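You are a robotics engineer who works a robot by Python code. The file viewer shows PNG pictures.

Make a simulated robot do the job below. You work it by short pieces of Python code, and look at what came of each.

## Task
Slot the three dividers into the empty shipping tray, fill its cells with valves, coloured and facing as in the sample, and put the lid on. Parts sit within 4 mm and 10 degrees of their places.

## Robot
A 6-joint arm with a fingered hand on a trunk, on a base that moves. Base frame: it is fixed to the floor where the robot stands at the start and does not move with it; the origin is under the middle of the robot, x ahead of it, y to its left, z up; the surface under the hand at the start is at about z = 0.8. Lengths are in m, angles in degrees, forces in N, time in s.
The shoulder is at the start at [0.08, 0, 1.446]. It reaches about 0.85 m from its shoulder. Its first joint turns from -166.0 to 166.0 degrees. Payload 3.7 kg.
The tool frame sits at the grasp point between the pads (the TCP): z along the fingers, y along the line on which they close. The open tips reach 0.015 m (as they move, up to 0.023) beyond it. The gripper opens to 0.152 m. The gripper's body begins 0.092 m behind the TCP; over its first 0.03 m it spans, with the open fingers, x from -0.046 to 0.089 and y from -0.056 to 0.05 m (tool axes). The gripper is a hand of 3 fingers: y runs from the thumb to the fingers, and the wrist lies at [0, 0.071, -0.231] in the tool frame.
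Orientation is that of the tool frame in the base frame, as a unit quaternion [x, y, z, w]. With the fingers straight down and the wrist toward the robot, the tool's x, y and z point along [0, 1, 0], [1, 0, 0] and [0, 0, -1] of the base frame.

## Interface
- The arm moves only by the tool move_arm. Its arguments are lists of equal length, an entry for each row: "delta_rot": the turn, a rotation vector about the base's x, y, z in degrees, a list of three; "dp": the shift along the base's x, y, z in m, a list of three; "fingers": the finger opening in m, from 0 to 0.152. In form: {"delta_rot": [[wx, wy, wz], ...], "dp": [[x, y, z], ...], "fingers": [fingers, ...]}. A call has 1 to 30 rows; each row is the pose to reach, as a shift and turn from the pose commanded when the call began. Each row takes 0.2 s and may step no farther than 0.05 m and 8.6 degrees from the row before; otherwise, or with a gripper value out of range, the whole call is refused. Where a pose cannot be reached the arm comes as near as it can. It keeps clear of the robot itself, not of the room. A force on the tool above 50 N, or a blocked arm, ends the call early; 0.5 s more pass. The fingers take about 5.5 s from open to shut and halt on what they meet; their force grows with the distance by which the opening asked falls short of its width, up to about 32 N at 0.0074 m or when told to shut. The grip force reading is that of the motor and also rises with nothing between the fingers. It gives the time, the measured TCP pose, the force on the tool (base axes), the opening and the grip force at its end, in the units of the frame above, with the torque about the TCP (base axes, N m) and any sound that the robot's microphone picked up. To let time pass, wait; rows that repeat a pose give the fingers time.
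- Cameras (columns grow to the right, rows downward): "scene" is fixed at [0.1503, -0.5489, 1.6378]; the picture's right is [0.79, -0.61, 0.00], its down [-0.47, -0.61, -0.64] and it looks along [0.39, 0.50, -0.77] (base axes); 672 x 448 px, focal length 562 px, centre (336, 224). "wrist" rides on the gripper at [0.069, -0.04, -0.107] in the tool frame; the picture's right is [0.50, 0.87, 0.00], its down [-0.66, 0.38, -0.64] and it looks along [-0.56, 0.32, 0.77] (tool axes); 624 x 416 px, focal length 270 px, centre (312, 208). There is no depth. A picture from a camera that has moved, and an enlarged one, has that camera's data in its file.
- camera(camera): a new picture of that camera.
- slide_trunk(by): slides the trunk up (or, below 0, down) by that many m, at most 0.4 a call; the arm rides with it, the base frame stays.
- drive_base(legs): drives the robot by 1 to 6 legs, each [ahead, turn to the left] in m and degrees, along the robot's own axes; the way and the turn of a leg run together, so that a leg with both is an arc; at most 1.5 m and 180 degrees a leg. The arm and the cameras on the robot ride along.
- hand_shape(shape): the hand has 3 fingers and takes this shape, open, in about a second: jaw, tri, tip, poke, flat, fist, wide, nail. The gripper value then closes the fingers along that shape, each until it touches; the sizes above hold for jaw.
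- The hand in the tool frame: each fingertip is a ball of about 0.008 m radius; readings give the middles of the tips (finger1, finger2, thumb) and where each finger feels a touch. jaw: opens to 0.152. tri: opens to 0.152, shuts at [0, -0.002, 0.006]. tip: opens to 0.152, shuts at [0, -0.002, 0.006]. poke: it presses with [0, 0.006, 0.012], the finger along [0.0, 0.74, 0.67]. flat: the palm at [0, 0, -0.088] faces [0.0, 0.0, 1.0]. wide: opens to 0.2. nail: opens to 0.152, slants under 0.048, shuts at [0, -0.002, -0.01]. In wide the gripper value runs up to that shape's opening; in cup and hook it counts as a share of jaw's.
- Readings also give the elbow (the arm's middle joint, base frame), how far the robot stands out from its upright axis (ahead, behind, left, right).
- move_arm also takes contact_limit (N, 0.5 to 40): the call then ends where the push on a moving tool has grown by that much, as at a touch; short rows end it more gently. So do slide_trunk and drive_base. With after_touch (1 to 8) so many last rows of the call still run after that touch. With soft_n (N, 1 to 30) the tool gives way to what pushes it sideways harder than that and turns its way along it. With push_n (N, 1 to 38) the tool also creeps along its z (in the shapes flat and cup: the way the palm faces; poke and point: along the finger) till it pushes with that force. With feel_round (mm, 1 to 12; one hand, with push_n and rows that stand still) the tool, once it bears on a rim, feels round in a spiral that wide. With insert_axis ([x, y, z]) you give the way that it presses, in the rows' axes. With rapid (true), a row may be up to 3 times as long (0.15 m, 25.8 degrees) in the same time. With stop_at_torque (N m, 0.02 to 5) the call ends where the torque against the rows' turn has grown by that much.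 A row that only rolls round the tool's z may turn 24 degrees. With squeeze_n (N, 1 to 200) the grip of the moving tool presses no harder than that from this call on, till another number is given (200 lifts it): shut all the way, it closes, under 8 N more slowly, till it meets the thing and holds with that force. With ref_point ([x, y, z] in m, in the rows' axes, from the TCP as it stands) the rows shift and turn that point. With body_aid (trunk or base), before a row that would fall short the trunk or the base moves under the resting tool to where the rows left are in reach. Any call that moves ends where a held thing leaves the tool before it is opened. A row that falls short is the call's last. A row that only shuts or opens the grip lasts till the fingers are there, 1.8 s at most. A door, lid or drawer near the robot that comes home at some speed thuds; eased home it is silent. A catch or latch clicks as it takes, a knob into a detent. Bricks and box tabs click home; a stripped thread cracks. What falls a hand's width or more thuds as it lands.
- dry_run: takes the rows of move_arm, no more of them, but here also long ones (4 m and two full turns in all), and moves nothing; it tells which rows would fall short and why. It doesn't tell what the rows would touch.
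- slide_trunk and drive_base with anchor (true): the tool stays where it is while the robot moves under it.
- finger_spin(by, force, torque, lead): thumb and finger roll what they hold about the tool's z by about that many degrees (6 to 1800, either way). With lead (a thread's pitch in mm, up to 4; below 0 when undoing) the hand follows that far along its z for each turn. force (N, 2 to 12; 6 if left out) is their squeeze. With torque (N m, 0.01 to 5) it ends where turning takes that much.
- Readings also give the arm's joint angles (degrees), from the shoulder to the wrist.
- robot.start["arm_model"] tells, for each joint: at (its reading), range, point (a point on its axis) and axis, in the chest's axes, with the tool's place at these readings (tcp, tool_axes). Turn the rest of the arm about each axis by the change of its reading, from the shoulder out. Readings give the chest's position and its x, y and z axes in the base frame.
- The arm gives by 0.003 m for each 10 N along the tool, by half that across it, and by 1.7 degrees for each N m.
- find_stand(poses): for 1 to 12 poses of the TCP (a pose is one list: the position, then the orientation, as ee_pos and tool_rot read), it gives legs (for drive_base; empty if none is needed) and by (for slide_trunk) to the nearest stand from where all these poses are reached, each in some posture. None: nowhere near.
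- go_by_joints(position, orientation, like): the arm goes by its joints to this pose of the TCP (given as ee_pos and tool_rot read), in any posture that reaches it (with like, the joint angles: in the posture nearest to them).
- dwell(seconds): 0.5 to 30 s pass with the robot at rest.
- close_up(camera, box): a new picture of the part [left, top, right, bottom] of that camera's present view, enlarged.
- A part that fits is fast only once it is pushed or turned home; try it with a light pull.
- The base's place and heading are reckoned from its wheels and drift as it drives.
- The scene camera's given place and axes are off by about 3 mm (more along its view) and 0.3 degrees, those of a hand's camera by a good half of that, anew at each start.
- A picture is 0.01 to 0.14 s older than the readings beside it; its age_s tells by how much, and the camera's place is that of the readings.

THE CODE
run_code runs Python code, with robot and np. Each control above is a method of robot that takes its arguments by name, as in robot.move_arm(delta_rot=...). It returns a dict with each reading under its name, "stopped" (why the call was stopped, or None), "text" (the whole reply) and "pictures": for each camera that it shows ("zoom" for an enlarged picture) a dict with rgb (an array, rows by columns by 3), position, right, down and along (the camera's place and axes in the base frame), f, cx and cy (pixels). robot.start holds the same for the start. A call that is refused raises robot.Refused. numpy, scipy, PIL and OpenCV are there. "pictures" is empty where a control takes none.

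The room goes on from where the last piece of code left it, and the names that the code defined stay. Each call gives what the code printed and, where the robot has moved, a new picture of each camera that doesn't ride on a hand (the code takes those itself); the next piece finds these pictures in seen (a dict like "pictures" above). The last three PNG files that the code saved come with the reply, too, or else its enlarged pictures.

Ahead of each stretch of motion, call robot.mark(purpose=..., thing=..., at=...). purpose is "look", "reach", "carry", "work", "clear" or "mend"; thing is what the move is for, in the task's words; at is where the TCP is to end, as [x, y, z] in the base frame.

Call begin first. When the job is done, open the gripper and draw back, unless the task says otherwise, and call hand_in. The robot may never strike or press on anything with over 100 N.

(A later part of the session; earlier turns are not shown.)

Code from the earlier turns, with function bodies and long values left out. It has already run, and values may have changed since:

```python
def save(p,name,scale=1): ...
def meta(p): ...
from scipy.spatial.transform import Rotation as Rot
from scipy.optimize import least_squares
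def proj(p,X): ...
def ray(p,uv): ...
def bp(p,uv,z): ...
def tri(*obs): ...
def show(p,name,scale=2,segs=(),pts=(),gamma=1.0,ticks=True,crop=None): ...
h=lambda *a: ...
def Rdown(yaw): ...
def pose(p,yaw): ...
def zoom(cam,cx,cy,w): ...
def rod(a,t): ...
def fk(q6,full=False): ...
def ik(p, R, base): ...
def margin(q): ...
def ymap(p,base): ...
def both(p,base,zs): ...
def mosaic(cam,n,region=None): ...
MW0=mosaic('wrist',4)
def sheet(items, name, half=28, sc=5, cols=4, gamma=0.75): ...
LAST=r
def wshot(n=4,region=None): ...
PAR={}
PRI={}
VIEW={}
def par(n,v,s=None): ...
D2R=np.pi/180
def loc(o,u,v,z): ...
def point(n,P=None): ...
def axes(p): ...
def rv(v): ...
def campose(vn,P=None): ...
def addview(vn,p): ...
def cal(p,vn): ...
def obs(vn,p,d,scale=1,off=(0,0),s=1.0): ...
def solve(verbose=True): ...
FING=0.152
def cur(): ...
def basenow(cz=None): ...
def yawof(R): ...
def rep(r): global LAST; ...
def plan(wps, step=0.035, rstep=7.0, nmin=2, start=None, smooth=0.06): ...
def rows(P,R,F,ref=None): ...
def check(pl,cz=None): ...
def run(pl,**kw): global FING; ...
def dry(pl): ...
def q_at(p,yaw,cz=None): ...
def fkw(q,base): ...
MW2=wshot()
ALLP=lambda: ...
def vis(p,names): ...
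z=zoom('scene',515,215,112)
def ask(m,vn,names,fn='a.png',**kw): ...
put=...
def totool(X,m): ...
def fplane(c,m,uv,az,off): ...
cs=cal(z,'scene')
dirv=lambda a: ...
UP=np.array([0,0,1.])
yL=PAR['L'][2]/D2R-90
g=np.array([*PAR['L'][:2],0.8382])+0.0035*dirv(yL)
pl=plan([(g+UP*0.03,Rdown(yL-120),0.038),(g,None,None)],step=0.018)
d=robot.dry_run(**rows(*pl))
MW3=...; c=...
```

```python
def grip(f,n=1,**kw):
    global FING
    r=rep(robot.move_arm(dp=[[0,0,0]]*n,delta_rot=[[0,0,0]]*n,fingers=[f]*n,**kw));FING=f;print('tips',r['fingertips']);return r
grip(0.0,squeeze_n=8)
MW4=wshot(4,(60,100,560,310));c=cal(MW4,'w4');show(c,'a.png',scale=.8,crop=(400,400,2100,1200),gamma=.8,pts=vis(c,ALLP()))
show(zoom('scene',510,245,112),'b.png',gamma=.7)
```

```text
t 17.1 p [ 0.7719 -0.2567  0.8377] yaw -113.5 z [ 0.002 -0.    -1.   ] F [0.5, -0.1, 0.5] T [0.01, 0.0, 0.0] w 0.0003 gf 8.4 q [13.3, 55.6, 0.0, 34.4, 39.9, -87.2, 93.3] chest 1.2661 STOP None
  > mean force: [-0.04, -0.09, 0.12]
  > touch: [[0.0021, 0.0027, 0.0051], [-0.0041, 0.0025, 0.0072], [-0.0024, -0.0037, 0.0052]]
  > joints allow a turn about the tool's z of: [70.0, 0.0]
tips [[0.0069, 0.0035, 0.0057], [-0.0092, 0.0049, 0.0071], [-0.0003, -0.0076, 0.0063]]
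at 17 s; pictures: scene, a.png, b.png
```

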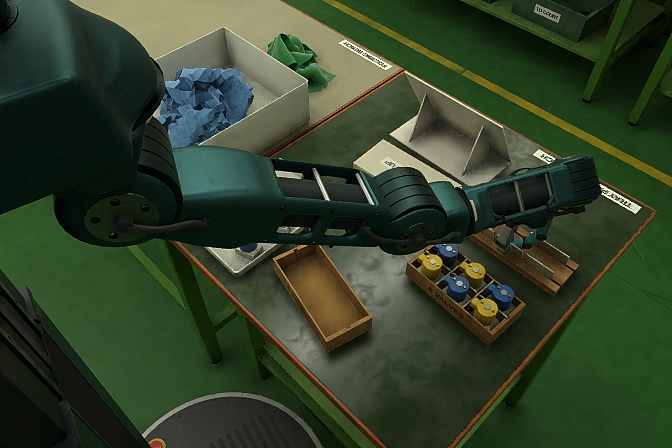

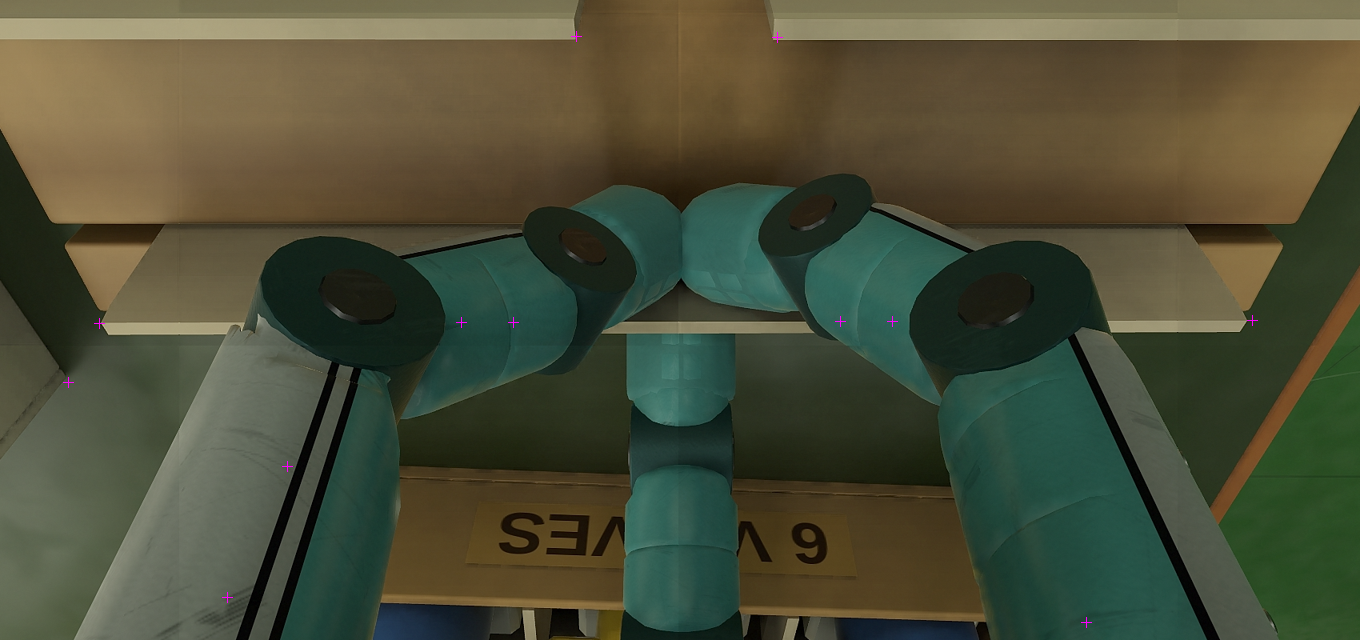

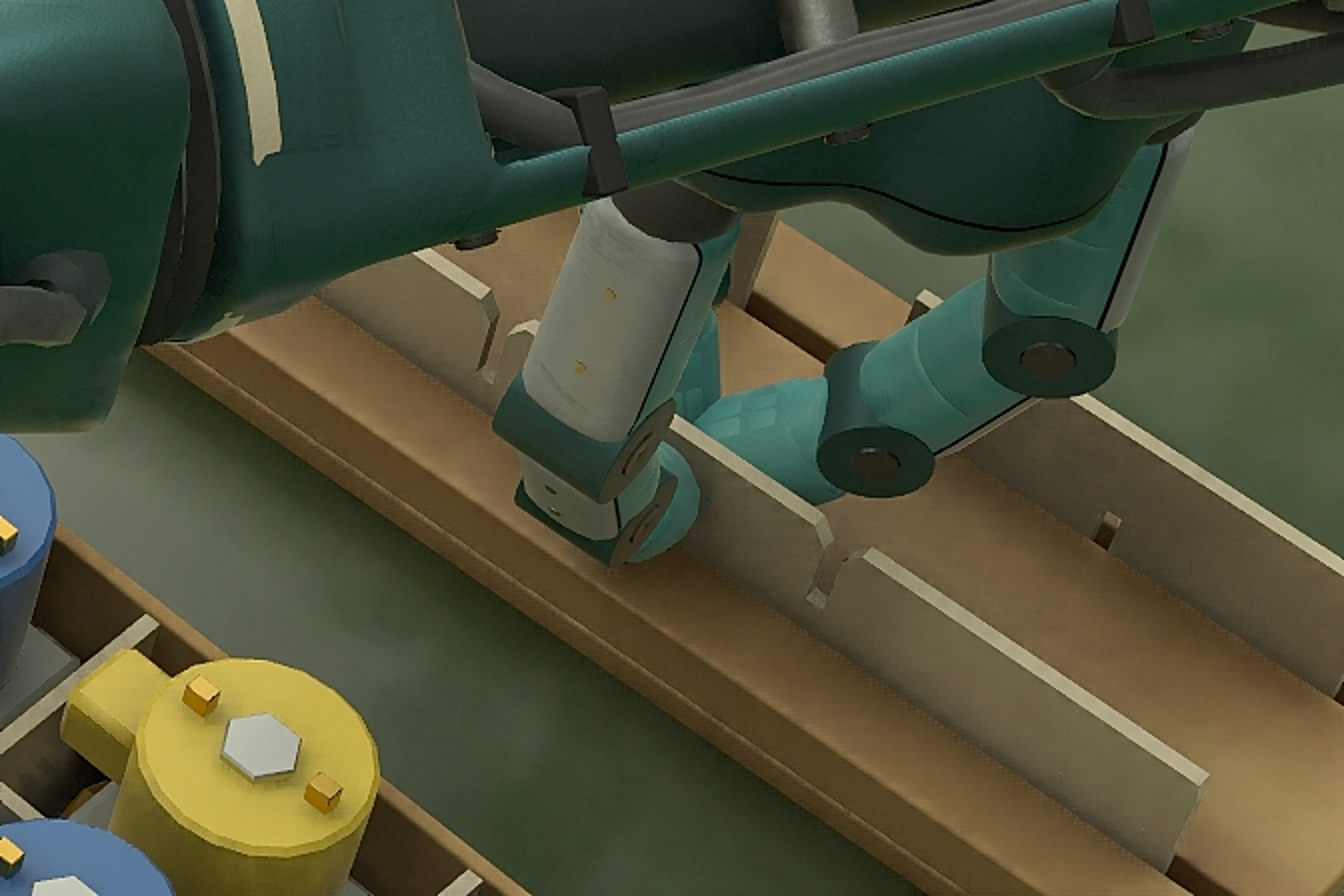

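```python
for cz in (1.35,1.38,1.40,1.43,1.46):
    print(cz,q_at([.449,-.123,.88],-127.1,cz),q_at([.52,-.15,.92],-124,cz),'short',q_at([.449,-.093,.885],-97.1,cz),q_at([.442,-.152,.885],-97.1,cz))
```

```text
1.35 [  7. -13. 133.  36. -99. 127.] [   9.    3.  126.   40. -109.  129.] short [   1.   -8.  129.   45. -114.  112.] [  15.   -6.  128.   48. -123.  102.]
1.38 [  7. -15. 128.  36. -93. 123.] [   9.    1.  122.   39. -104.  125.] short [   1.   -9.  124.   43. -109.  107.] [  15.   -8.  123.   45. -118.   97.]
1.4 [  7. -16. 124.  36. -89. 120.] [   9.   -1.  119.   38. -100.  122.] short [   1.  -10.  121.   42. -105.  104.] [  15.   -9.  119.   43. -114.   93.]
1.43 [  7. -17. 118.  36. -84. 116.] [  9.  -2. 114.  38. -95. 118.] short [   1.  -11.  115.   41. -100.   99.] [  15.  -10.  114.   41. -109.   88.]
1.46 [  7. -17. 112.  37. -78. 112.] [  9.  -3. 108.  37. -90. 114.] short [  1. -11. 108.  40. -95.  95.] [  15.  -10.  107.   40. -104.   84.]
at 17 s; pictures: none, as the robot has not moved
```

```python
robot.mark(purpose='carry',thing='long divider',at=[0.449,-0.123,0.837])
rep(robot.slide_trunk(by=0.09));print(LAST['fingertips'])
MW5=wshot(4,(60,0,560,310));c=cal(MW5,'w5');show(c,'a.png',scale=.8,crop=(400,400,2100,1200),gamma=.8,pts=vis(c,ALLP()))
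Z5=zoom('scene',525,212,125);show(Z5,'b.png',gamma=.7)
```

```text
t 18.7 p [ 0.7724 -0.2555  0.9255] yaw -113.5 z [ 0.  0. -1.] F [0.3, 0.6, -0.5] T [0.02, 0.02, 0.03] w 0.0008 gf 8.1 q [13.3, 55.7, 0.0, 34.3, 39.9, -87.1, 93.3] chest 1.3557 STOP None
  > touch: [[0.0014, 0.0029, 0.0067], [-0.0043, 0.0032, 0.0063], [-0.0022, -0.0034, 0.0053]]
[[0.0064, 0.0041, 0.0062], [-0.0092, 0.0049, 0.0071], [-0.0003, -0.0076, 0.0063]]
at 19 s; pictures: scene, a.png, b.png
```

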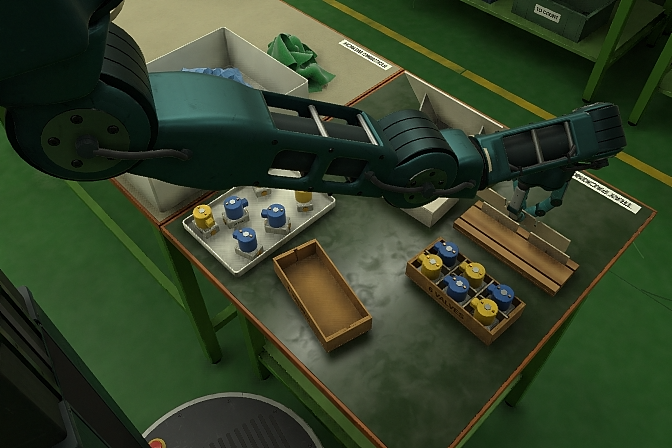

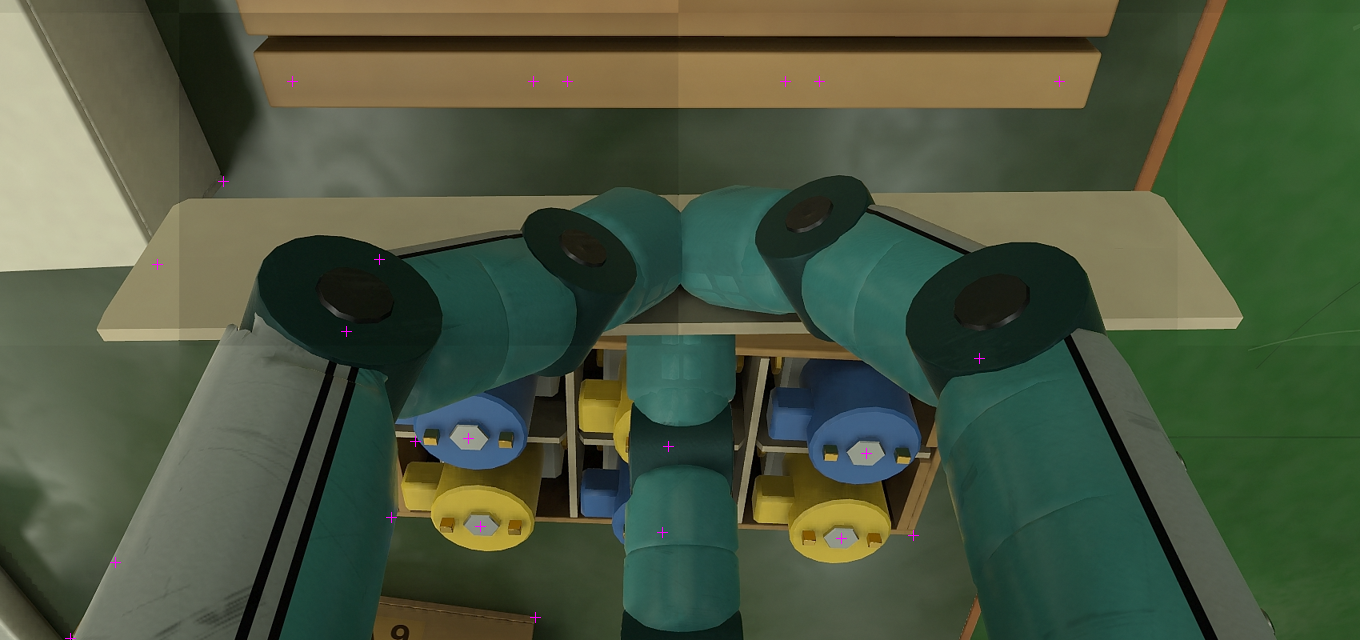

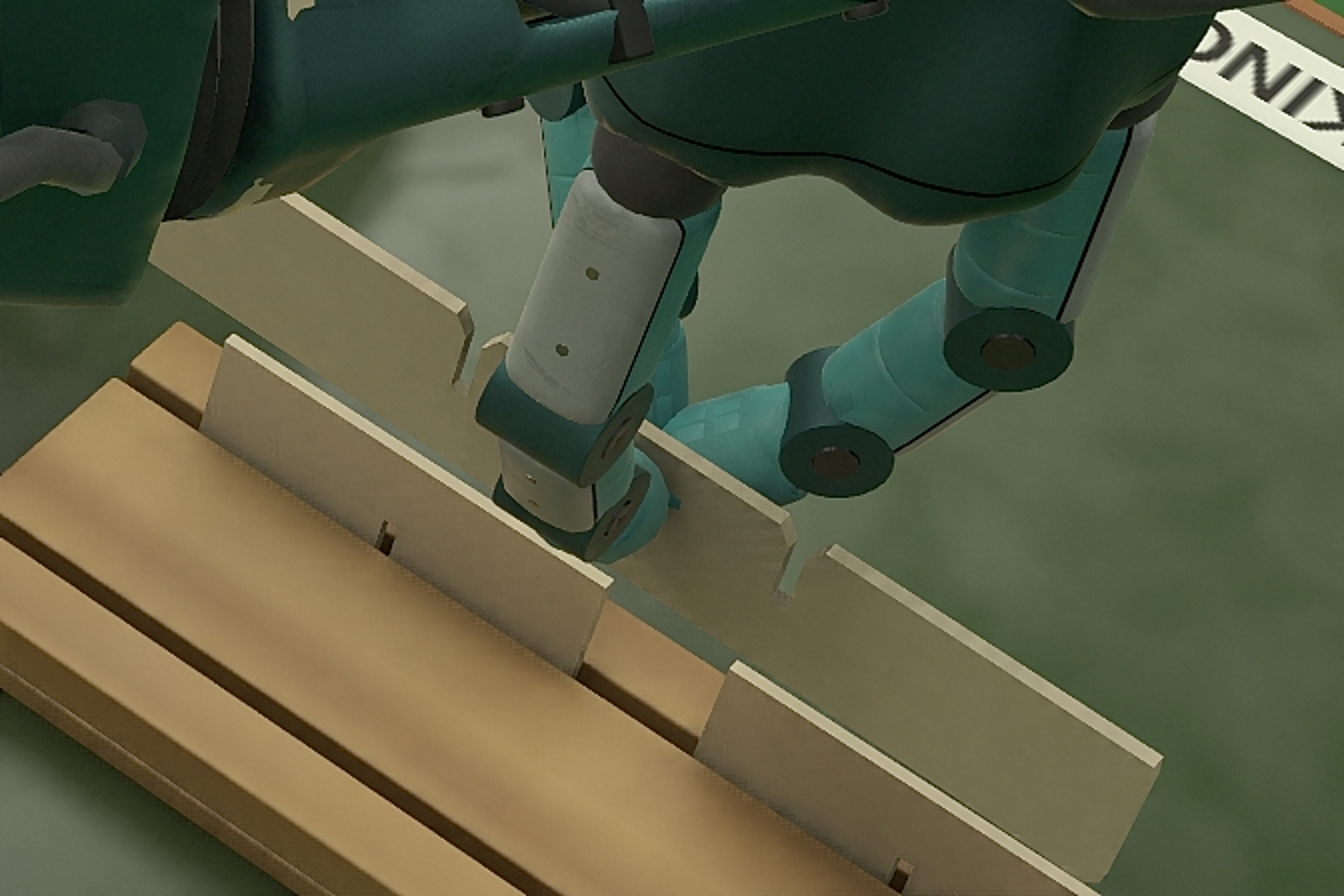

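```python
def platefit(ob,x0,Lp,dims0,free=True,lines=()):
    # plate frame: origin top middle, a along, b normal (to the right of a), up
    def model(x):
        R=rv([0,0,x[3]])@rv([0,x[4],0])@rv([x[5],0,0]);H,cx_,cz_,t=x[6:10]
        def pt(k):
            kind,sa,sb=k
            a,z={'top':(Lp/2,0),'cu':(Lp/2,-H+cz_),'cl':(Lp/2-cx_,-H),'no':(PAR['dd'][2]+PAR['dd'][3]/2,0),'ni':(PAR['dd'][2]-PAR['dd'][3]/2,0),'bot':(Lp/2,-H)}[kind]
            return x[:3]+R@[sa*a,-sb*t/2,z]
        return pt,R
    def res(x):
        pt,_=model(x);o=[]
        for c,k,uv in ob:o.append((proj(c,pt(k))-uv)/c['f']*((pt(k)-c['position'])@c['along'])/.0002)
        for c,k1,k2,uv in lines:
            a,b=proj(c,pt(k1)),proj(c,pt(k2));e=(b-a)/np.linalg.norm(b-a);o.append([((uv-a)@[-e[1],e[0]])/c['f']*((pt(k1)-c['position'])@c['along'])/.0002])
        o.append((x[6:]-dims0)/(.003 if free else .0001));return np.concatenate(o)
    s=least_squares(res,np.r_[x0,dims0],x_scale=.001);x=s.x;sd=np.sqrt(np.diag(np.linalg.inv(s.jac.T@s.jac)))
    print('pos',x[:3],'ang',(x[3:6]/D2R).round(2),'dims',x[6:],'sd',(sd[:3]*1000).round(2),(sd[3:6]/D2R).round(2),'res',s.fun.round(1))
    return x,model(x)
w=lambda *a:np.array(a)/.8+400
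c5=cal(MW5,'w5');cs=cal(Z5,'scene')
ob=[(c5,('top',1,1),w(96,329)),(c5,('top',1,-1),w(103,341)),(c5,('cu',1,1),w(173,206)),(c5,('cl',1,1),w(186,199)),(c5,('top',-1,1),w(1243,318)),(c5,('top',-1,-1),w(1236,329)),(c5,('cu',-1,1),w(1166,198)),(c5,('cl',-1,1),w(1152,191)),
(cs,('no',1,0),h(462,308)),(cs,('ni',-1,0),h(786,516)),(cs,('no',-1,0),h(830,548)),(cs,('top',-1,0),h(1159,762))]
ln=[(cs,('cl',1,-1),('cl',-1,-1),h(150,263)),(cs,('cl',1,-1),('cl',-1,-1),h(610,572))]
xL,(ptL,RL)=platefit(ob,[.768,-.256,.927,96.5*D2R,0,0],PAR['dd'][0],np.array([.034,.003,.003,.0024]),lines=ln)
nm=['h.0','h.1','h.4','h.5','S1.0','S1.1','S2.0','S2.1']
it=[(str(k),c,proj(c,ptL(k))) for c,k,_ in ob[:8]]+[(n,c5,proj(c5,point(n))) for n in nm]
bk=sheet(it,'a.png')
```

```text
pos [ 0.767  -0.2577  0.9287] ang [96.4  -0.9  -5.46] dims [0.034  0.0012 0.0026 0.0028] sd [0.09 0.08 0.1 ] [0.05 0.06 0.24] res [-1.1 -0.2  0.1  0.3  0.4  0.7 -0.3 -0.9  2.  -0.8  1.   0.5 -1.9  0.9 -0.3 -0.4  0.2  0.9 -0.9  2.   0.2  0.1 -0.9 -0.8 -0.6  1.9  0.  -0.6 -0.1
  0.1]
at 19 s; pictures: a.png
```

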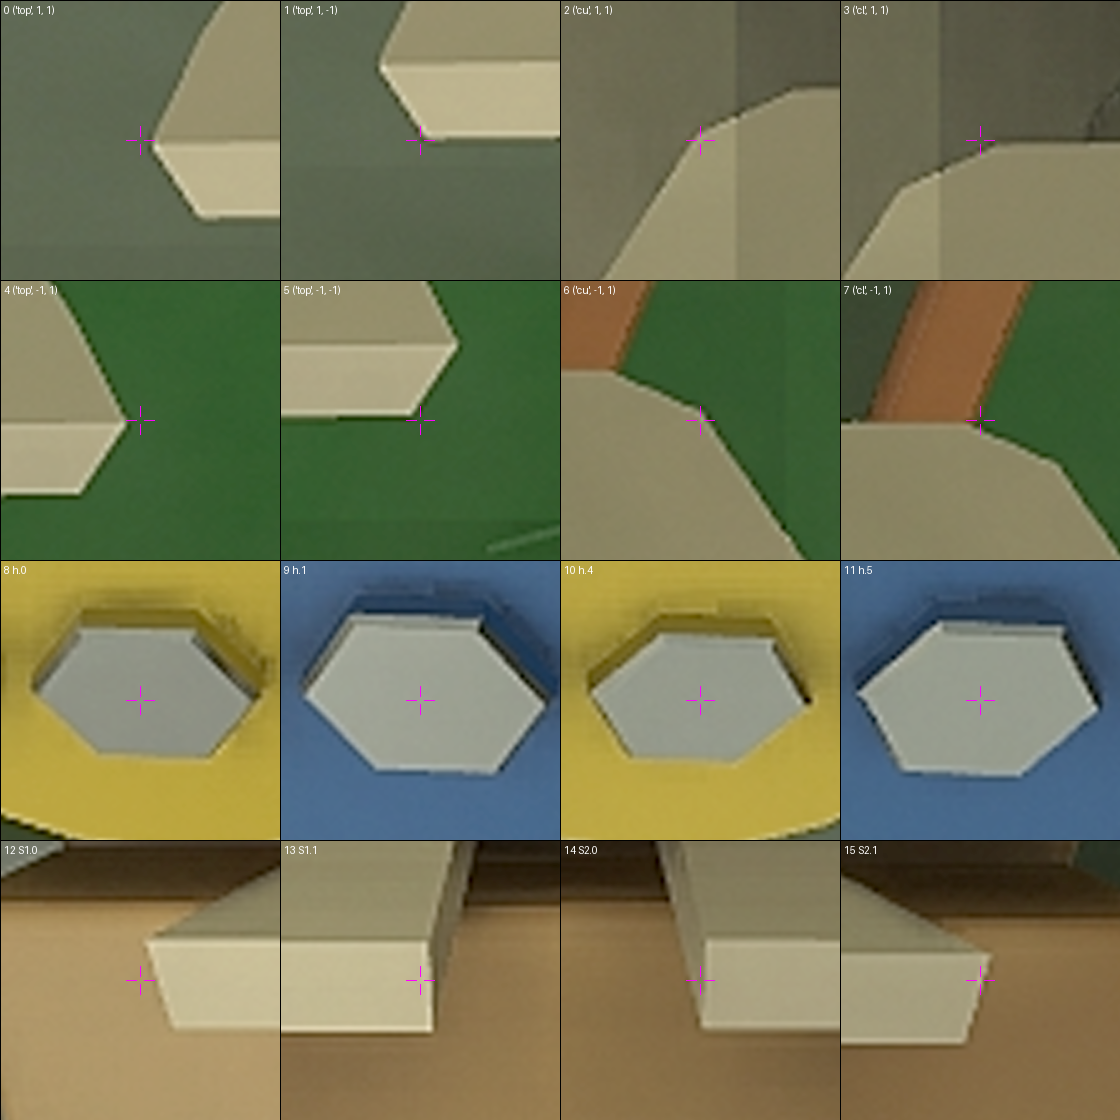

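```python
def addview(vn,p):
    VIEW[vn]=(np.array(p['position'],float),axes(p))
    if vn!='scene':par('v_'+vn,np.zeros(6),[.00045]*3+[.08*D2R]*3)
for k in PRI:
    if k.startswith('v_'):PRI[k]=(np.zeros(6),np.array([.00045]*3+[.08*D2R]*3))
obs('w5',MW5,{n:bk(8+i,*xy) for i,(n,xy) in enumerate(zip(nm,[(145,699),(425,698),(699,703),(979,703),(160,985),(431,985),(704,984),(978,999)]))})
obs('w3',MW3,{'L.2':(508,315),'L.3':(841,315),'L.4':(893,314),'S1.1':(576,29),'S2.0':(773,30)},.8,(400,400))
solve(['sc','he','base','z0','td','t','L','S1','S2','dd','v_w1','v_w2','v_w3','v_w5'])
c5=cal(MW5,'w5');cs=cal(Z5,'scene')
cl=[(152,145),(428,138),(698,135),(997,144),(127,422),(411,415),(701,411),(970,423)]
ob=[(c5,ob[i][1],bk(i,*cl[i])) for i in range(8)]+[(cs,k,uv) for _,k,uv in ob[8:]]
ln=[(cs,*l[1:]) for l in ln]
xL,(ptL,RL)=platefit(ob,xL[:6],PAR['dd'][0],np.array([.034,.003,.003,.0024]),lines=ln)
def plsegs(pt):
    S=[]
    for sb in (1,-1):
        ks=[('top',1,sb),('cu',1,sb),('cl',1,sb),('cl',-1,sb),('cu',-1,sb),('top',-1,sb)]
        S+=[(pt(ks[i]),pt(ks[(i+1)%6]),(255,0,0) if sb<0 else (0,255,255)) for i in range(6)]
    return S
z=zoom('scene',560,235,56);show(z,'a.png',gamma=.7);show(cal(z,'scene'),'b.png',gamma=.7,segs=plsegs(ptL));Z5b=z
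```

```text
rms 0.5 [('w3', 'L.2', array([2.8, 0.7]))]
sc [ 1.85 -0.16  0.4  -0.08 -0.09  0.42] +- [1.91 1.56 3.64 0.08 0.11 0.12]
he [ 0.17 -0.01 -2.43 -0.08  0.06  0.03] +- [0.53 0.84 1.18 0.06 0.1  0.11]
base [-2.79 -3.99  0.01] +- [0.98 1.32 0.1 ]
z0 [799.37] +- [1.24]
td [189.78  86.25  37.64 176.63   8.01] +- [0.72 0.36 0.33 0.7  0.18]
t [ 445.51 -122.49   82.86] +- [1.05 0.91 0.16]
L [ 769.68 -257.8    96.5 ] +- [0.46 0.42 0.15]
S1 [ 808.31 -201.23   96.53] +- [0.58 0.53 0.19]
S2 [ 820.02 -304.29   96.63] +- [0.61 0.52 0.19]
dd [180.7   79.33  29.82   8.03  39.77] +- [0.68 0.31 0.13 0.11 0.33]
v_w1 [ 0.02  0.04 -0.29 -0.01  0.02 -0.04] +- [0.44 0.44 0.3  0.06 0.07 0.06]
v_w2 [ 0.29  0.09  0.63 -0.08  0.05  0.01] +- [0.35 0.32 0.3  0.07 0.06 0.06]
v_w3 [-0.61 -0.27 -0.04 -0.02  0.04 -0.01] +- [0.35 0.31 0.36 0.08 0.08 0.07]
v_w5 [ 0.26  0.16  0.13  0.04 -0.02  0.04] +- [0.33 0.33 0.31 0.07 0.07 0.06]
pos [ 0.7671 -0.2578  0.9286] ang [96.42 -1.04 -5.4 ] dims [0.0341 0.0015 0.0025 0.0028] sd [0.09 0.08 0.1 ] [0.05 0.06 0.24] res [-1.1 -0.6 -0.6  0.4  1.   0.5 -0.4 -0.5  1.6 -0.6  1.1  0.3 -0.8  0.8 -0.5 -0.6 -0.6  0.1 -0.5  2.3  0.3  0.3 -0.9 -0.5 -0.5  1.5  0.  -0.5 -0.2
  0.1]
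at 19 s; pictures: a.png, b.png
```

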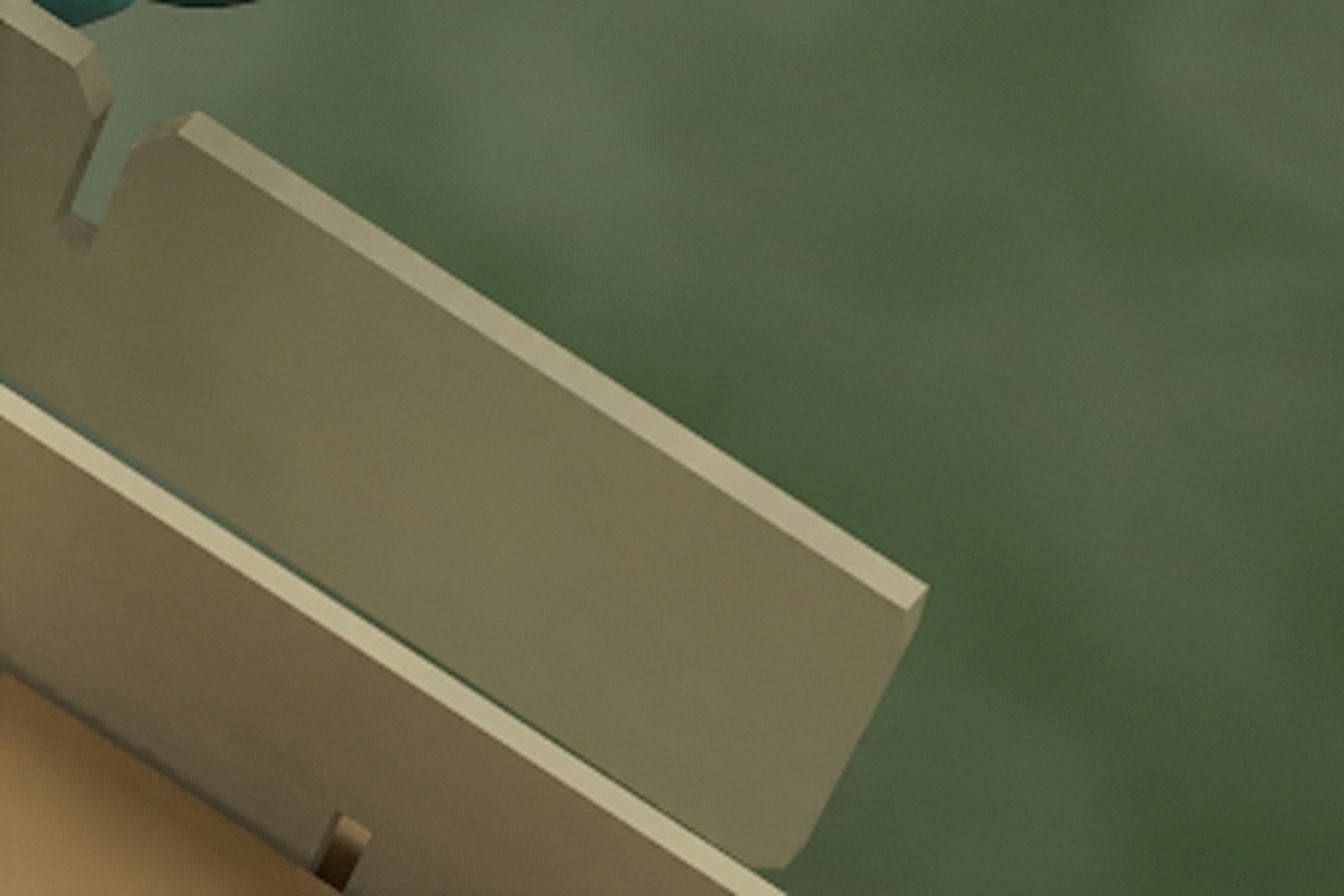

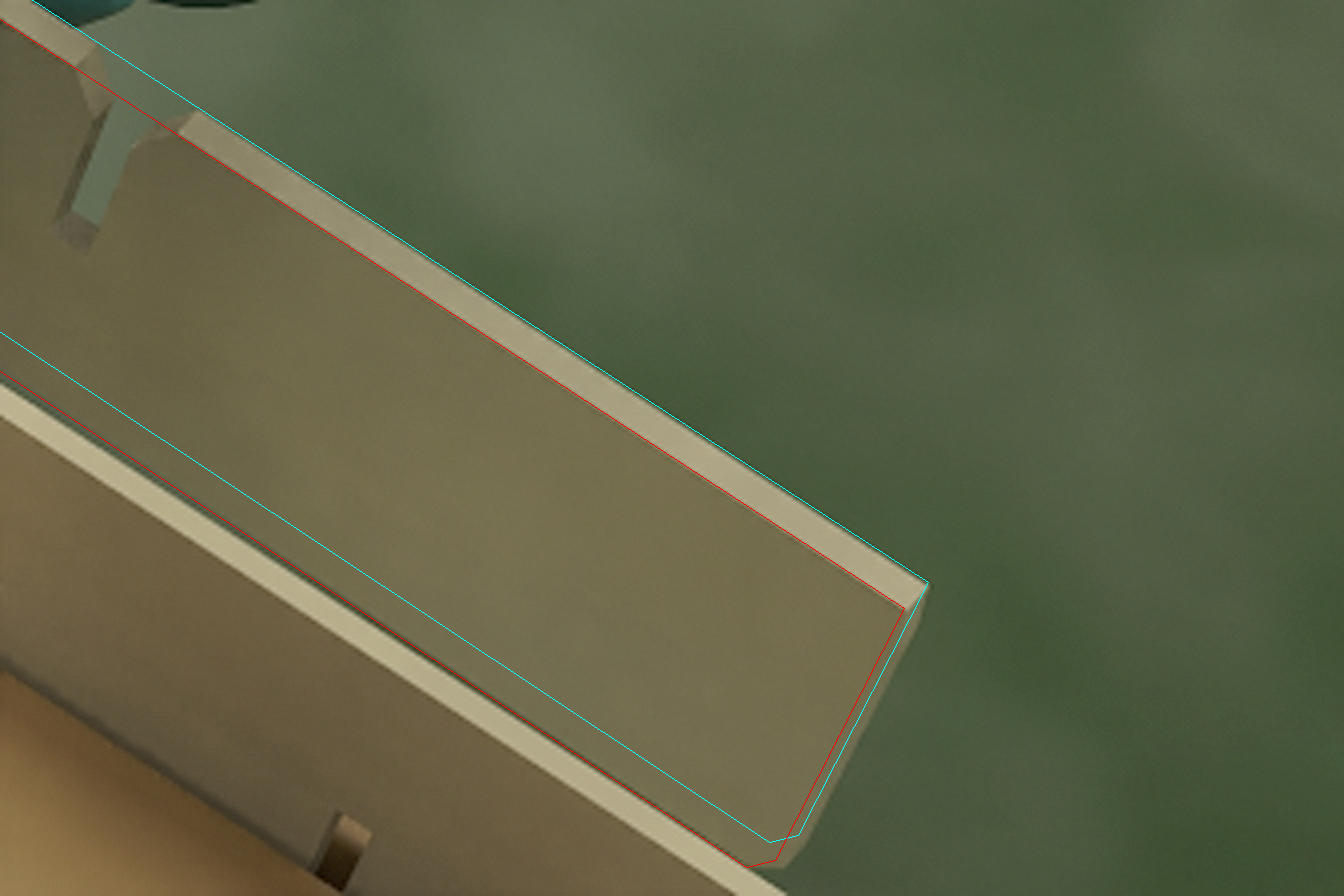

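```python
def platemodel(x,Lp):
    R=rv([0,0,x[3]])@rv([0,x[4],0])@rv([x[5],0,0]);H,cx_,cz_,t,ex=x[6:11]
    def pt(k):
        kind,sa,sb=k
        a,z={'top':(Lp/2,0),'cu':(Lp/2+ex,-H+cz_),'cl':(Lp/2-cx_,-H),'no':(PAR['dd'][2]+PAR['dd'][3]/2,0),'ni':(PAR['dd'][2]-PAR['dd'][3]/2,0),'bot':(Lp/2,-H)}[kind]
        return x[:3]+R@[sa*a,-sb*t/2,z]
    return pt,R
def platefit(ob,x0,Lp,dims0,sd0=.003,lines=()):
    def res(x):
        pt,_=platemodel(x,Lp);o=[]
        for c,k,uv in ob:o.append((proj(c,pt(k))-uv)/c['f']*((pt(k)-c['position'])@c['along'])/.0002)
        for c,k1,k2,uv in lines:
            a,b=proj(c,pt(k1)),proj(c,pt(k2));e=(b-a)/np.linalg.norm(b-a);o.append([((uv-a)@[-e[1],e[0]])/c['f']*((pt(k1)-c['position'])@c['along'])/.0002])
        o.append((x[6:]-dims0)/sd0);return np.concatenate(o)
    s=least_squares(res,np.r_[x0,dims0],x_scale=.001);x=s.x;sd=np.sqrt(np.diag(np.linalg.inv(s.jac.T@s.jac)))
    print('pos',x[:3],'ang',(x[3:6]/D2R).round(2),'dims',x[6:],'sd',(sd[:3]*1000).round(2),(sd[3:6]/D2R).round(2),'res',s.fun.round(1))
    return x,platemodel(x,Lp)
cb=cal(Z5b,'scene')
ob+=[(cb,('cu',-1,-1),h(786,868)),(cb,('top',-1,-1),h(906,610)),(cb,('top',-1,1),h(929,587))]
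xL,(ptL,RL)=platefit(ob,xL[:6],PAR['dd'][0],np.array([.034,.002,.003,.0025,.001]),lines=ln)
def truetcp(m,vn):
    v=PAR['v_'+vn];return m['tcp']+v[:3]+(rv(v[3:])-np.eye(3))@(m['tcp']-VIEW[vn][0]),Rot.from_matrix(rv(v[3:]))*Rot.from_quat(m['quat'])
def inhand(m,vn,pos,R):
    p,Rt=truetcp(m,vn);return Rt.inv().apply(pos-p),Rt.inv()*Rot.from_matrix(R)
def toolfor(ih,pos,yawdeg):
    Rt=Rot.from_euler('z',yawdeg,degrees=True)*ih[1].inv();return np.asarray(pos)-Rt.apply(ih[0]),Rt
IH=inhand(MW5,'w5',xL[:3],RL);print(IH[0])
rim=PAR['z0'][0]+PAR['td'][2]
g,Rg=toolfor(IH,[*PAR['t'][:2],rim+0.034+0.005],PAR['t'][2]/D2R);print(g,yawof(Rg),Rg.apply([0,0,1]))
pl=plan([(g+[0.03,-0.012,0.03],Rg,None),(g,None,None)],step=0.03);check(pl)
d=robot.dry_run(**rows(*pl));print(d['text'])
if 'would fall short' not in d['text']:
    run(pl);print(LAST['fingertips'])
    MW6=wshot(4,(60,0,560,310));c=cal(MW6,'w6');show(c,'a.png',scale=.8,crop=(400,400,2100,1200),gamma=.8,pts=vis(c,ALLP()))
    Z6=zoom('scene',335,305,125);show(Z6,'b.png',gamma=.7)
```

```text
pos [ 0.7671 -0.2578  0.9286] ang [96.41 -1.06 -5.3 ] dims [0.0344 0.0013 0.0023 0.0025 0.0006] sd [0.08 0.06 0.1 ] [0.05 0.05 0.22] res [-0.4  0.1 -0.8 -0.2 -0.3  0.  -0.3 -0.2  1.2 -0.   1.5 -0.3  0.6  0.3 -0.4 -0.3 -0.4  0.2 -0.4  2.6  0.4  0.5 -0.9 -0.1 -1.3  0.4  0.2 -0.7 -0.5
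 -0.6 -0.7  1.2  0.1 -0.2 -0.2 -0.  -0.1]
[-0.0042  0.0046 -0.003 ]
[ 0.4513 -0.1214  0.8725] -126.87652392358451 [-0.0933 -0.0063 -0.9956]
rows 15 min [   5.  -10.   44.   35. -109.   97.] max [ 13.  51. 129.  40. -91. 133.] maxstep [ 1.  7. 14.  1.  5.  6.] end [   5.  -10.  128.   35. -101.  130.]
every row is in reach
fingertips at the last pose, as now bent (base frame): [[0.453, -0.129, 0.868], [0.441, -0.121, 0.868], [0.456, -0.116, 0.867]]
t 22.1 p [ 0.4501 -0.1219  0.8735] yaw -126.8 z [-0.099 -0.005 -0.995] F [0.1, 0.6, -0.4] T [-0.01, 0.01, -0.01] w 0.0008 gf 8.1 q [4.7, -9.8, 0.0, 128.3, 34.6, -101.5, 130.2] chest 1.3557 STOP None
  > touch: [[0.0019, 0.0028, 0.0061], [-0.0034, 0.0021, 0.0062], [-0.0022, -0.0032, 0.0056]]
  > joints allow a turn about the tool's z of: [40.0, -20.0]
[[0.0064, 0.0041, 0.0062], [-0.0092, 0.0049, 0.0071], [-0.0003, -0.0076, 0.0063]]
at 22 s; pictures: scene, a.png, b.png
```

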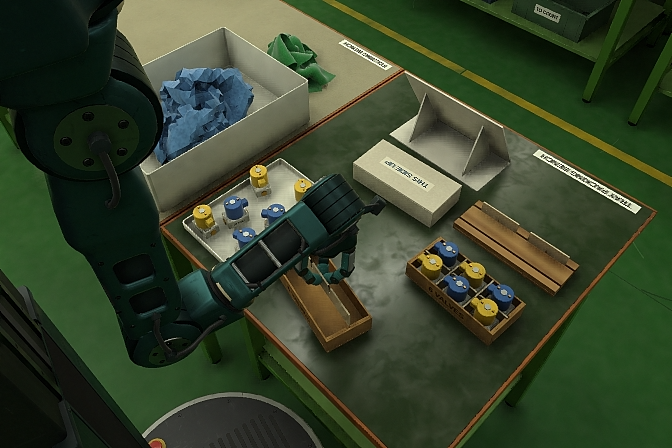

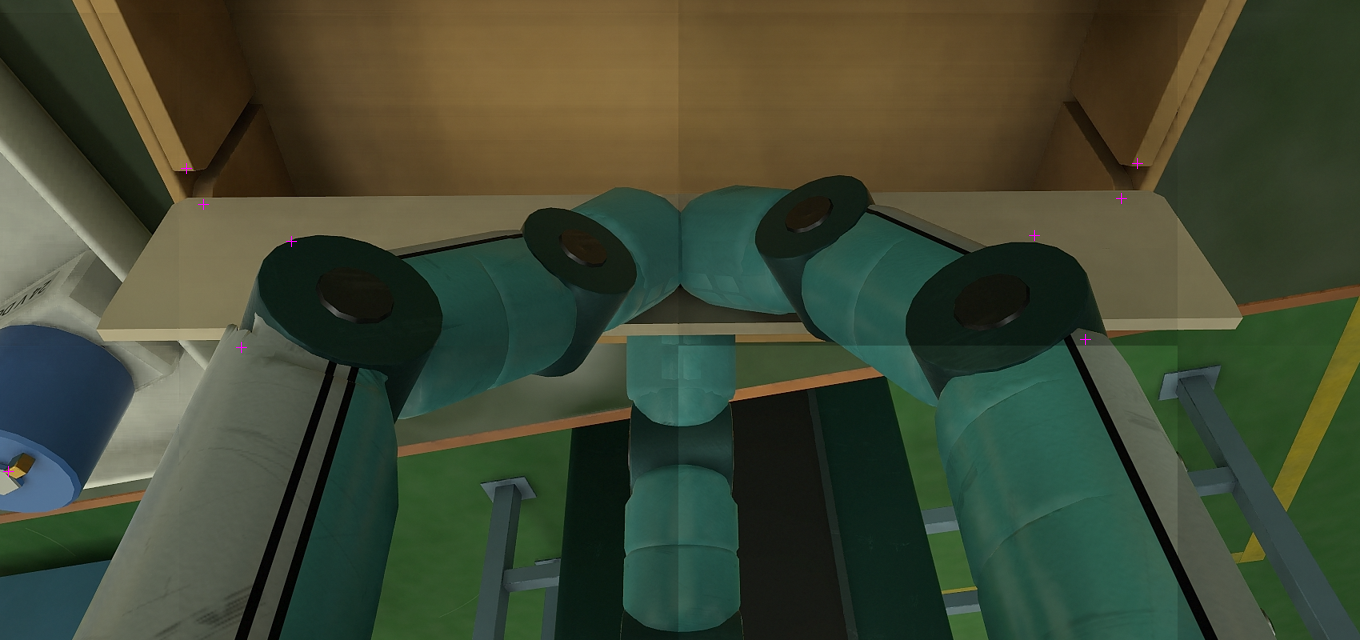

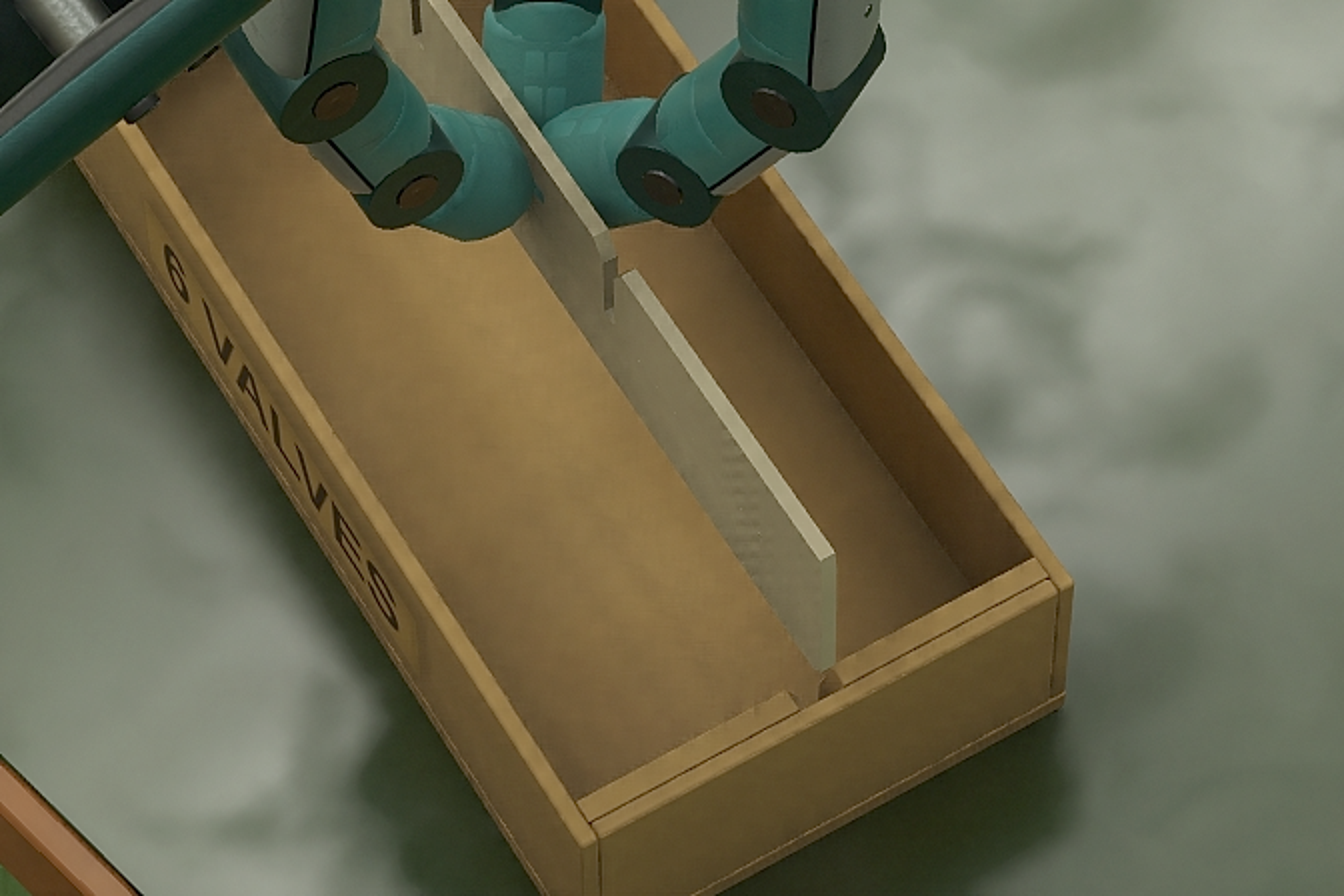

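```python
put=ask(MW6,'w6',['t.Bg','t.Cg','t.B','t.C','B2.h','B2.r','B2.f','B3.h'])
Z6b=zoom('scene',349,320,56);show(Z6b,'b.png',gamma=.7)
```

```text
at 22 s; pictures: a.png, b.png
```

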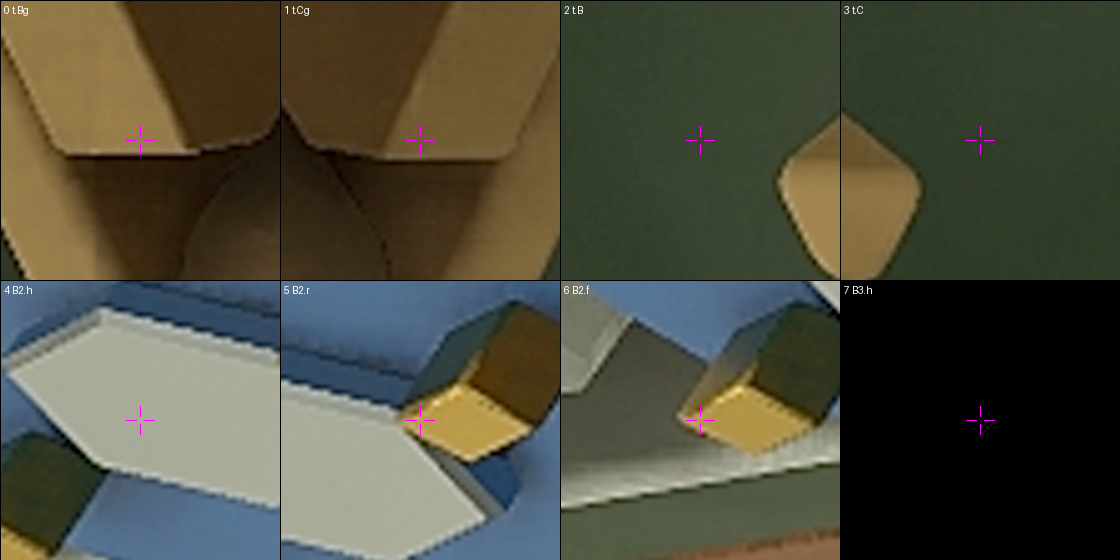

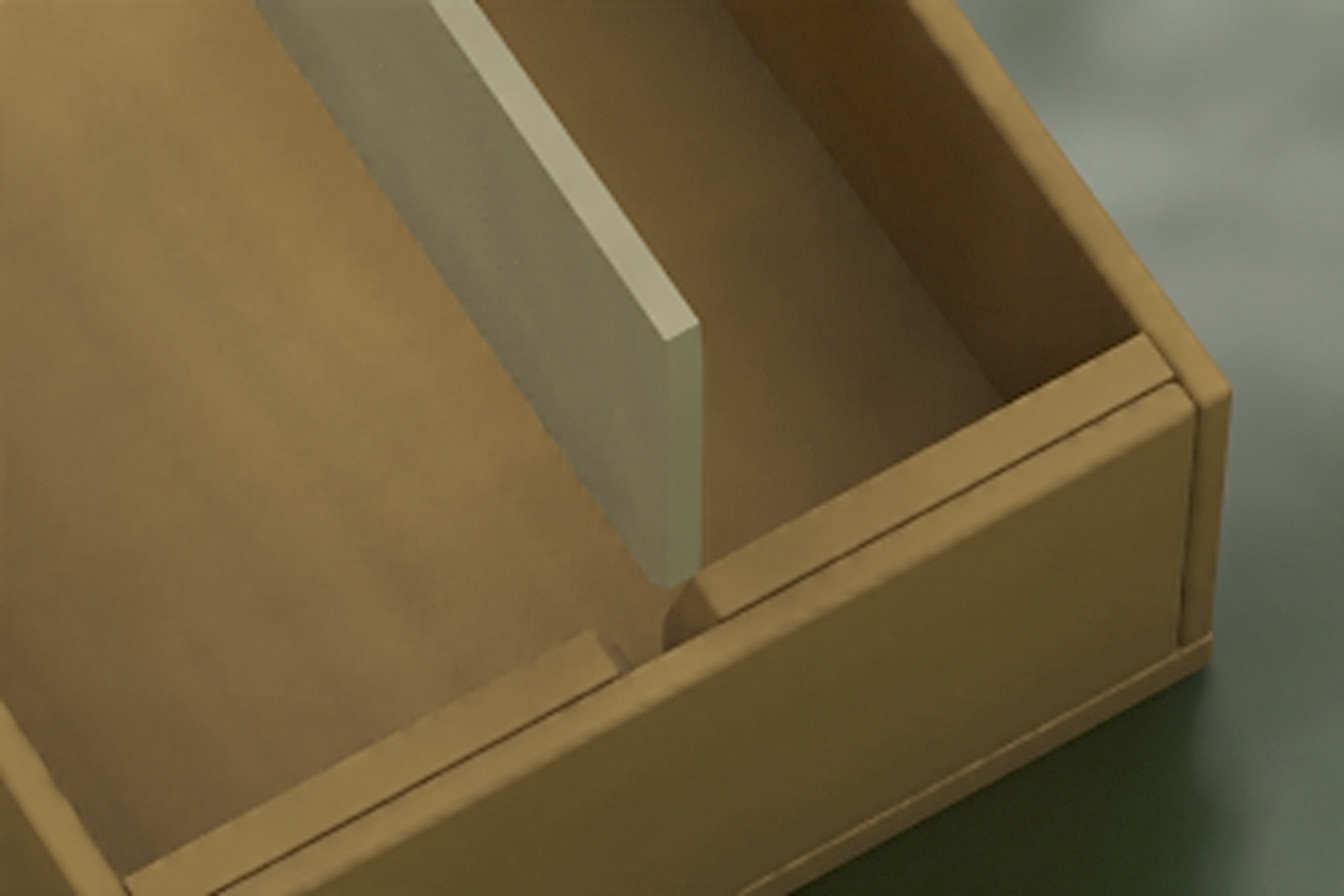

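```python
put({'t.Bg':(190,153),'t.Cg':(382,157),'t.B':(772,165),'t.C':(927,170),'B2.r':(467,423),'B2.f':(751,416)})
par('sag',[0,0,0,0],[.01,.005,.003,.003])
def sagv(p,P=None):
    k=(P or PAR)['sag'];return np.array([k[2]*(p[0]-.5),k[3]*(p[1]+.12),k[0]*(p[0]-.5)+k[1]*(p[1]+.12)])
def campose(vn,P=None):
    P=P or PAR;o,R=VIEW[vn]
    c=P['sc'] if vn=='scene' else P['he']
    tc_=o+R[:,2]*.135
    o=o+R@c[:3];R=R@rv(c[3:])
    if vn!='scene':o=o+P['v_'+vn][:3]+sagv(tc_+([.125,-.18,0] if vn=='w0' else 0),P);R=rv(P['v_'+vn][3:])@R
    if vn in('scene','w0'):
        b=P['base'];Rz=rv([0,0,b[2]]);c0=np.array([.13,-.13,0]);o=Rz@(o-c0)+c0+[b[0],b[1],0];R=Rz@R
    return o,R
def truetcp(m,vn):
    v=PAR['v_'+vn];return m['tcp']+sagv(m['tcp'])+v[:3]+(rv(v[3:])-np.eye(3))@(m['tcp']-VIEW[vn][0]),Rot.from_matrix(rv(v[3:]))*Rot.from_quat(m['quat'])
solve(['sc','he','fs','sag','base','z0','td','t','L','S1','S2','dd','vd','v_w0','v_w1','v_w2','v_w3','v_w5','v_w6'])
c6=cal(MW6,'w6');cs=cal(Z6,'scene');cb=cal(Z6b,'scene')
ob6=[(c6,k,uv) for _,k,uv in ob[:8]]+[(cb,('top',-1,-1),h(666,341)),(cb,('top',-1,1),h(698,322)),(cb,('cu',-1,-1),h(668,590)),(cb,('cu',-1,1),h(700,573)),(cs,('ni',-1,0),h(600,234)),(cs,('no',-1,0),h(629,272))]
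xL,(ptL,RL)=platefit(ob6,[.446,-.122,.877,83*D2R,0,0],PAR['dd'][0],xL[6:],lines=[(cs,('cl',1,-1),('cl',-1,-1),h(513,230))])
def intray(X,t=None):
    t=PAR['t'] if t is None else t;d=np.asarray(X)-[t[0],t[1],PAR['z0'][0]+PAR['td'][2]];a=t[2]/D2R
    return (np.array([d@dirv(a),d@dirv(a-90),d[2]])*1000).round(2)
for k in [('cl',1,0),('cl',-1,0),('top',1,0),('top',-1,0)]:print(k,intray(ptL(k)))
```

```text
rms 0.51 [('w3', 'L.2', array([2.7, 0.6]))]
sc [ 1.71  0.15 -1.33 -0.08 -0.11  0.38] +- [1.8  1.56 2.57 0.08 0.1  0.1 ]
he [-0.01  0.34 -3.3  -0.06  0.09 -0.  ] +- [0.41 0.86 1.03 0.06 0.09 0.08]
fs [-0.04  0.04] +- [0.98 0.91]
sag [-4.14 -0.97 -1.82  0.23] +- [2.9  4.87 2.59 2.83]
base [-3.15 -3.73  0.  ] +- [0.87 1.08 0.09]
z0 [799.02] +- [1.26]
td [190.08  86.51  37.58 176.75   7.97] +- [0.52 0.27 0.3  0.49 0.17]
t [ 444.53 -122.37   82.89] +- [0.51 0.52 0.11]
L [ 769.4  -257.68   96.55] +- [0.75 0.54 0.11]
S1 [ 808.05 -200.99   96.58] +- [0.82 0.57 0.16]
S2 [ 819.85 -304.23   96.68] +- [0.9  0.62 0.16]
dd [181.04  79.47  29.88   8.05  39.8 ] +- [0.49 0.24 0.1  0.11 0.31]
vd [11.03 57.76 59.46] +- [0.1  0.4  0.39]
v_w0 [-0.04  0.01 -0.44  0.05  0.04  0.  ] +- [0.45 0.45 0.33 0.06 0.06 0.08]
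v_w1 [ 0.    0.04 -0.48 -0.01  0.02 -0.04] +- [0.44 0.44 0.29 0.06 0.07 0.05]
v_w2 [ 0.16  0.03  0.55 -0.07  0.07  0.01] +- [0.3  0.3  0.3  0.06 0.06 0.05]
v_w3 [-0.57 -0.27 -0.07 -0.02  0.04 -0.01] +- [0.35 0.31 0.36 0.08 0.08 0.07]
v_w5 [ 0.29  0.16  0.24  0.03 -0.01  0.04] +- [0.33 0.33 0.33 0.07 0.07 0.05]
v_w6 [ 0.09  0.05  0.28 -0.01 -0.02  0.01] +- [0.43 0.42 0.44 0.07 0.08 0.06]
pos [ 0.4449 -0.1235  0.8765] ang [82.93 -0.07 -0.47] dims [0.034  0.0014 0.002  0.0025 0.0005] sd [0.08 0.09 0.12] [0.06 0.06 0.21] res [ 0.8  0.4  0.6  0.1 -0.2 -0.5 -0.7 -0.1 -0.6  0.7 -0.5  0.4 -0.2  0.3 -0.7  0.4  0.4 -0.2  0.8  0.3  0.3 -0.1  0.3 -0.2  1.5 -0.3  0.1  0.3 -0.6
 -0.1  0.  -0.1  0.  -0. ]
('cl', 1, 0) [88.12  0.76  5.93]
('cl', -1, 0) [-90.2    0.86   5.72]
('top', 1, 0) [89.44  0.48 39.97]
('top', -1, 0) [-91.61   0.59  39.75]
at 22 s; pictures: none, as the robot has not moved
```

```python
def tvec(u,v,z=0):
    a=PAR['t'][2]/D2R;return (dirv(a)*u+dirv(a-90)*v+UP*z)/1000
p0,R0=cur()
robot.mark(purpose='carry',thing='long divider',at=[float(x) for x in p0+tvec(1.05,-.65,-41)])
pl=plan([(p0+tvec(1.05,-.65,-3),None,None),(p0+tvec(1.05,-.65,-40.5),None,None)],step=0.004)
run(pl,contact_limit=3);print(LAST['fingertips'])
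MW7=wshot(4,(60,0,560,310));c=cal(MW7,'w7');show(c,'a.png',scale=.8,crop=(400,400,2100,1200),gamma=.8)
Z7=zoom('scene',335,305,125);show(Z7,'b.png',gamma=.7)
```

```text
t 24.9 p [ 0.4504 -0.121   0.8347] yaw -126.8 z [-0.099 -0.005 -0.995] F [-0.6, 0.3, 2.3] T [0.04, 0.03, 0.01] w 0.0008 gf 8.5 q [4.3, -11.8, 0.0, 121.1, 33.8, -93.7, 125.3] chest 1.3557 STOP None
  > touch: [[0.0016, 0.0033, 0.0064], [-0.0043, 0.002, 0.0061], [-0.002, -0.0027, 0.0056]]
  > joints allow a turn about the tool's z of: [40.0, -30.0]
[[0.0064, 0.0041, 0.0062], [-0.0092, 0.0049, 0.0071], [-0.0003, -0.0075, 0.0057]]
at 25 s; pictures: scene, a.png, b.png
```

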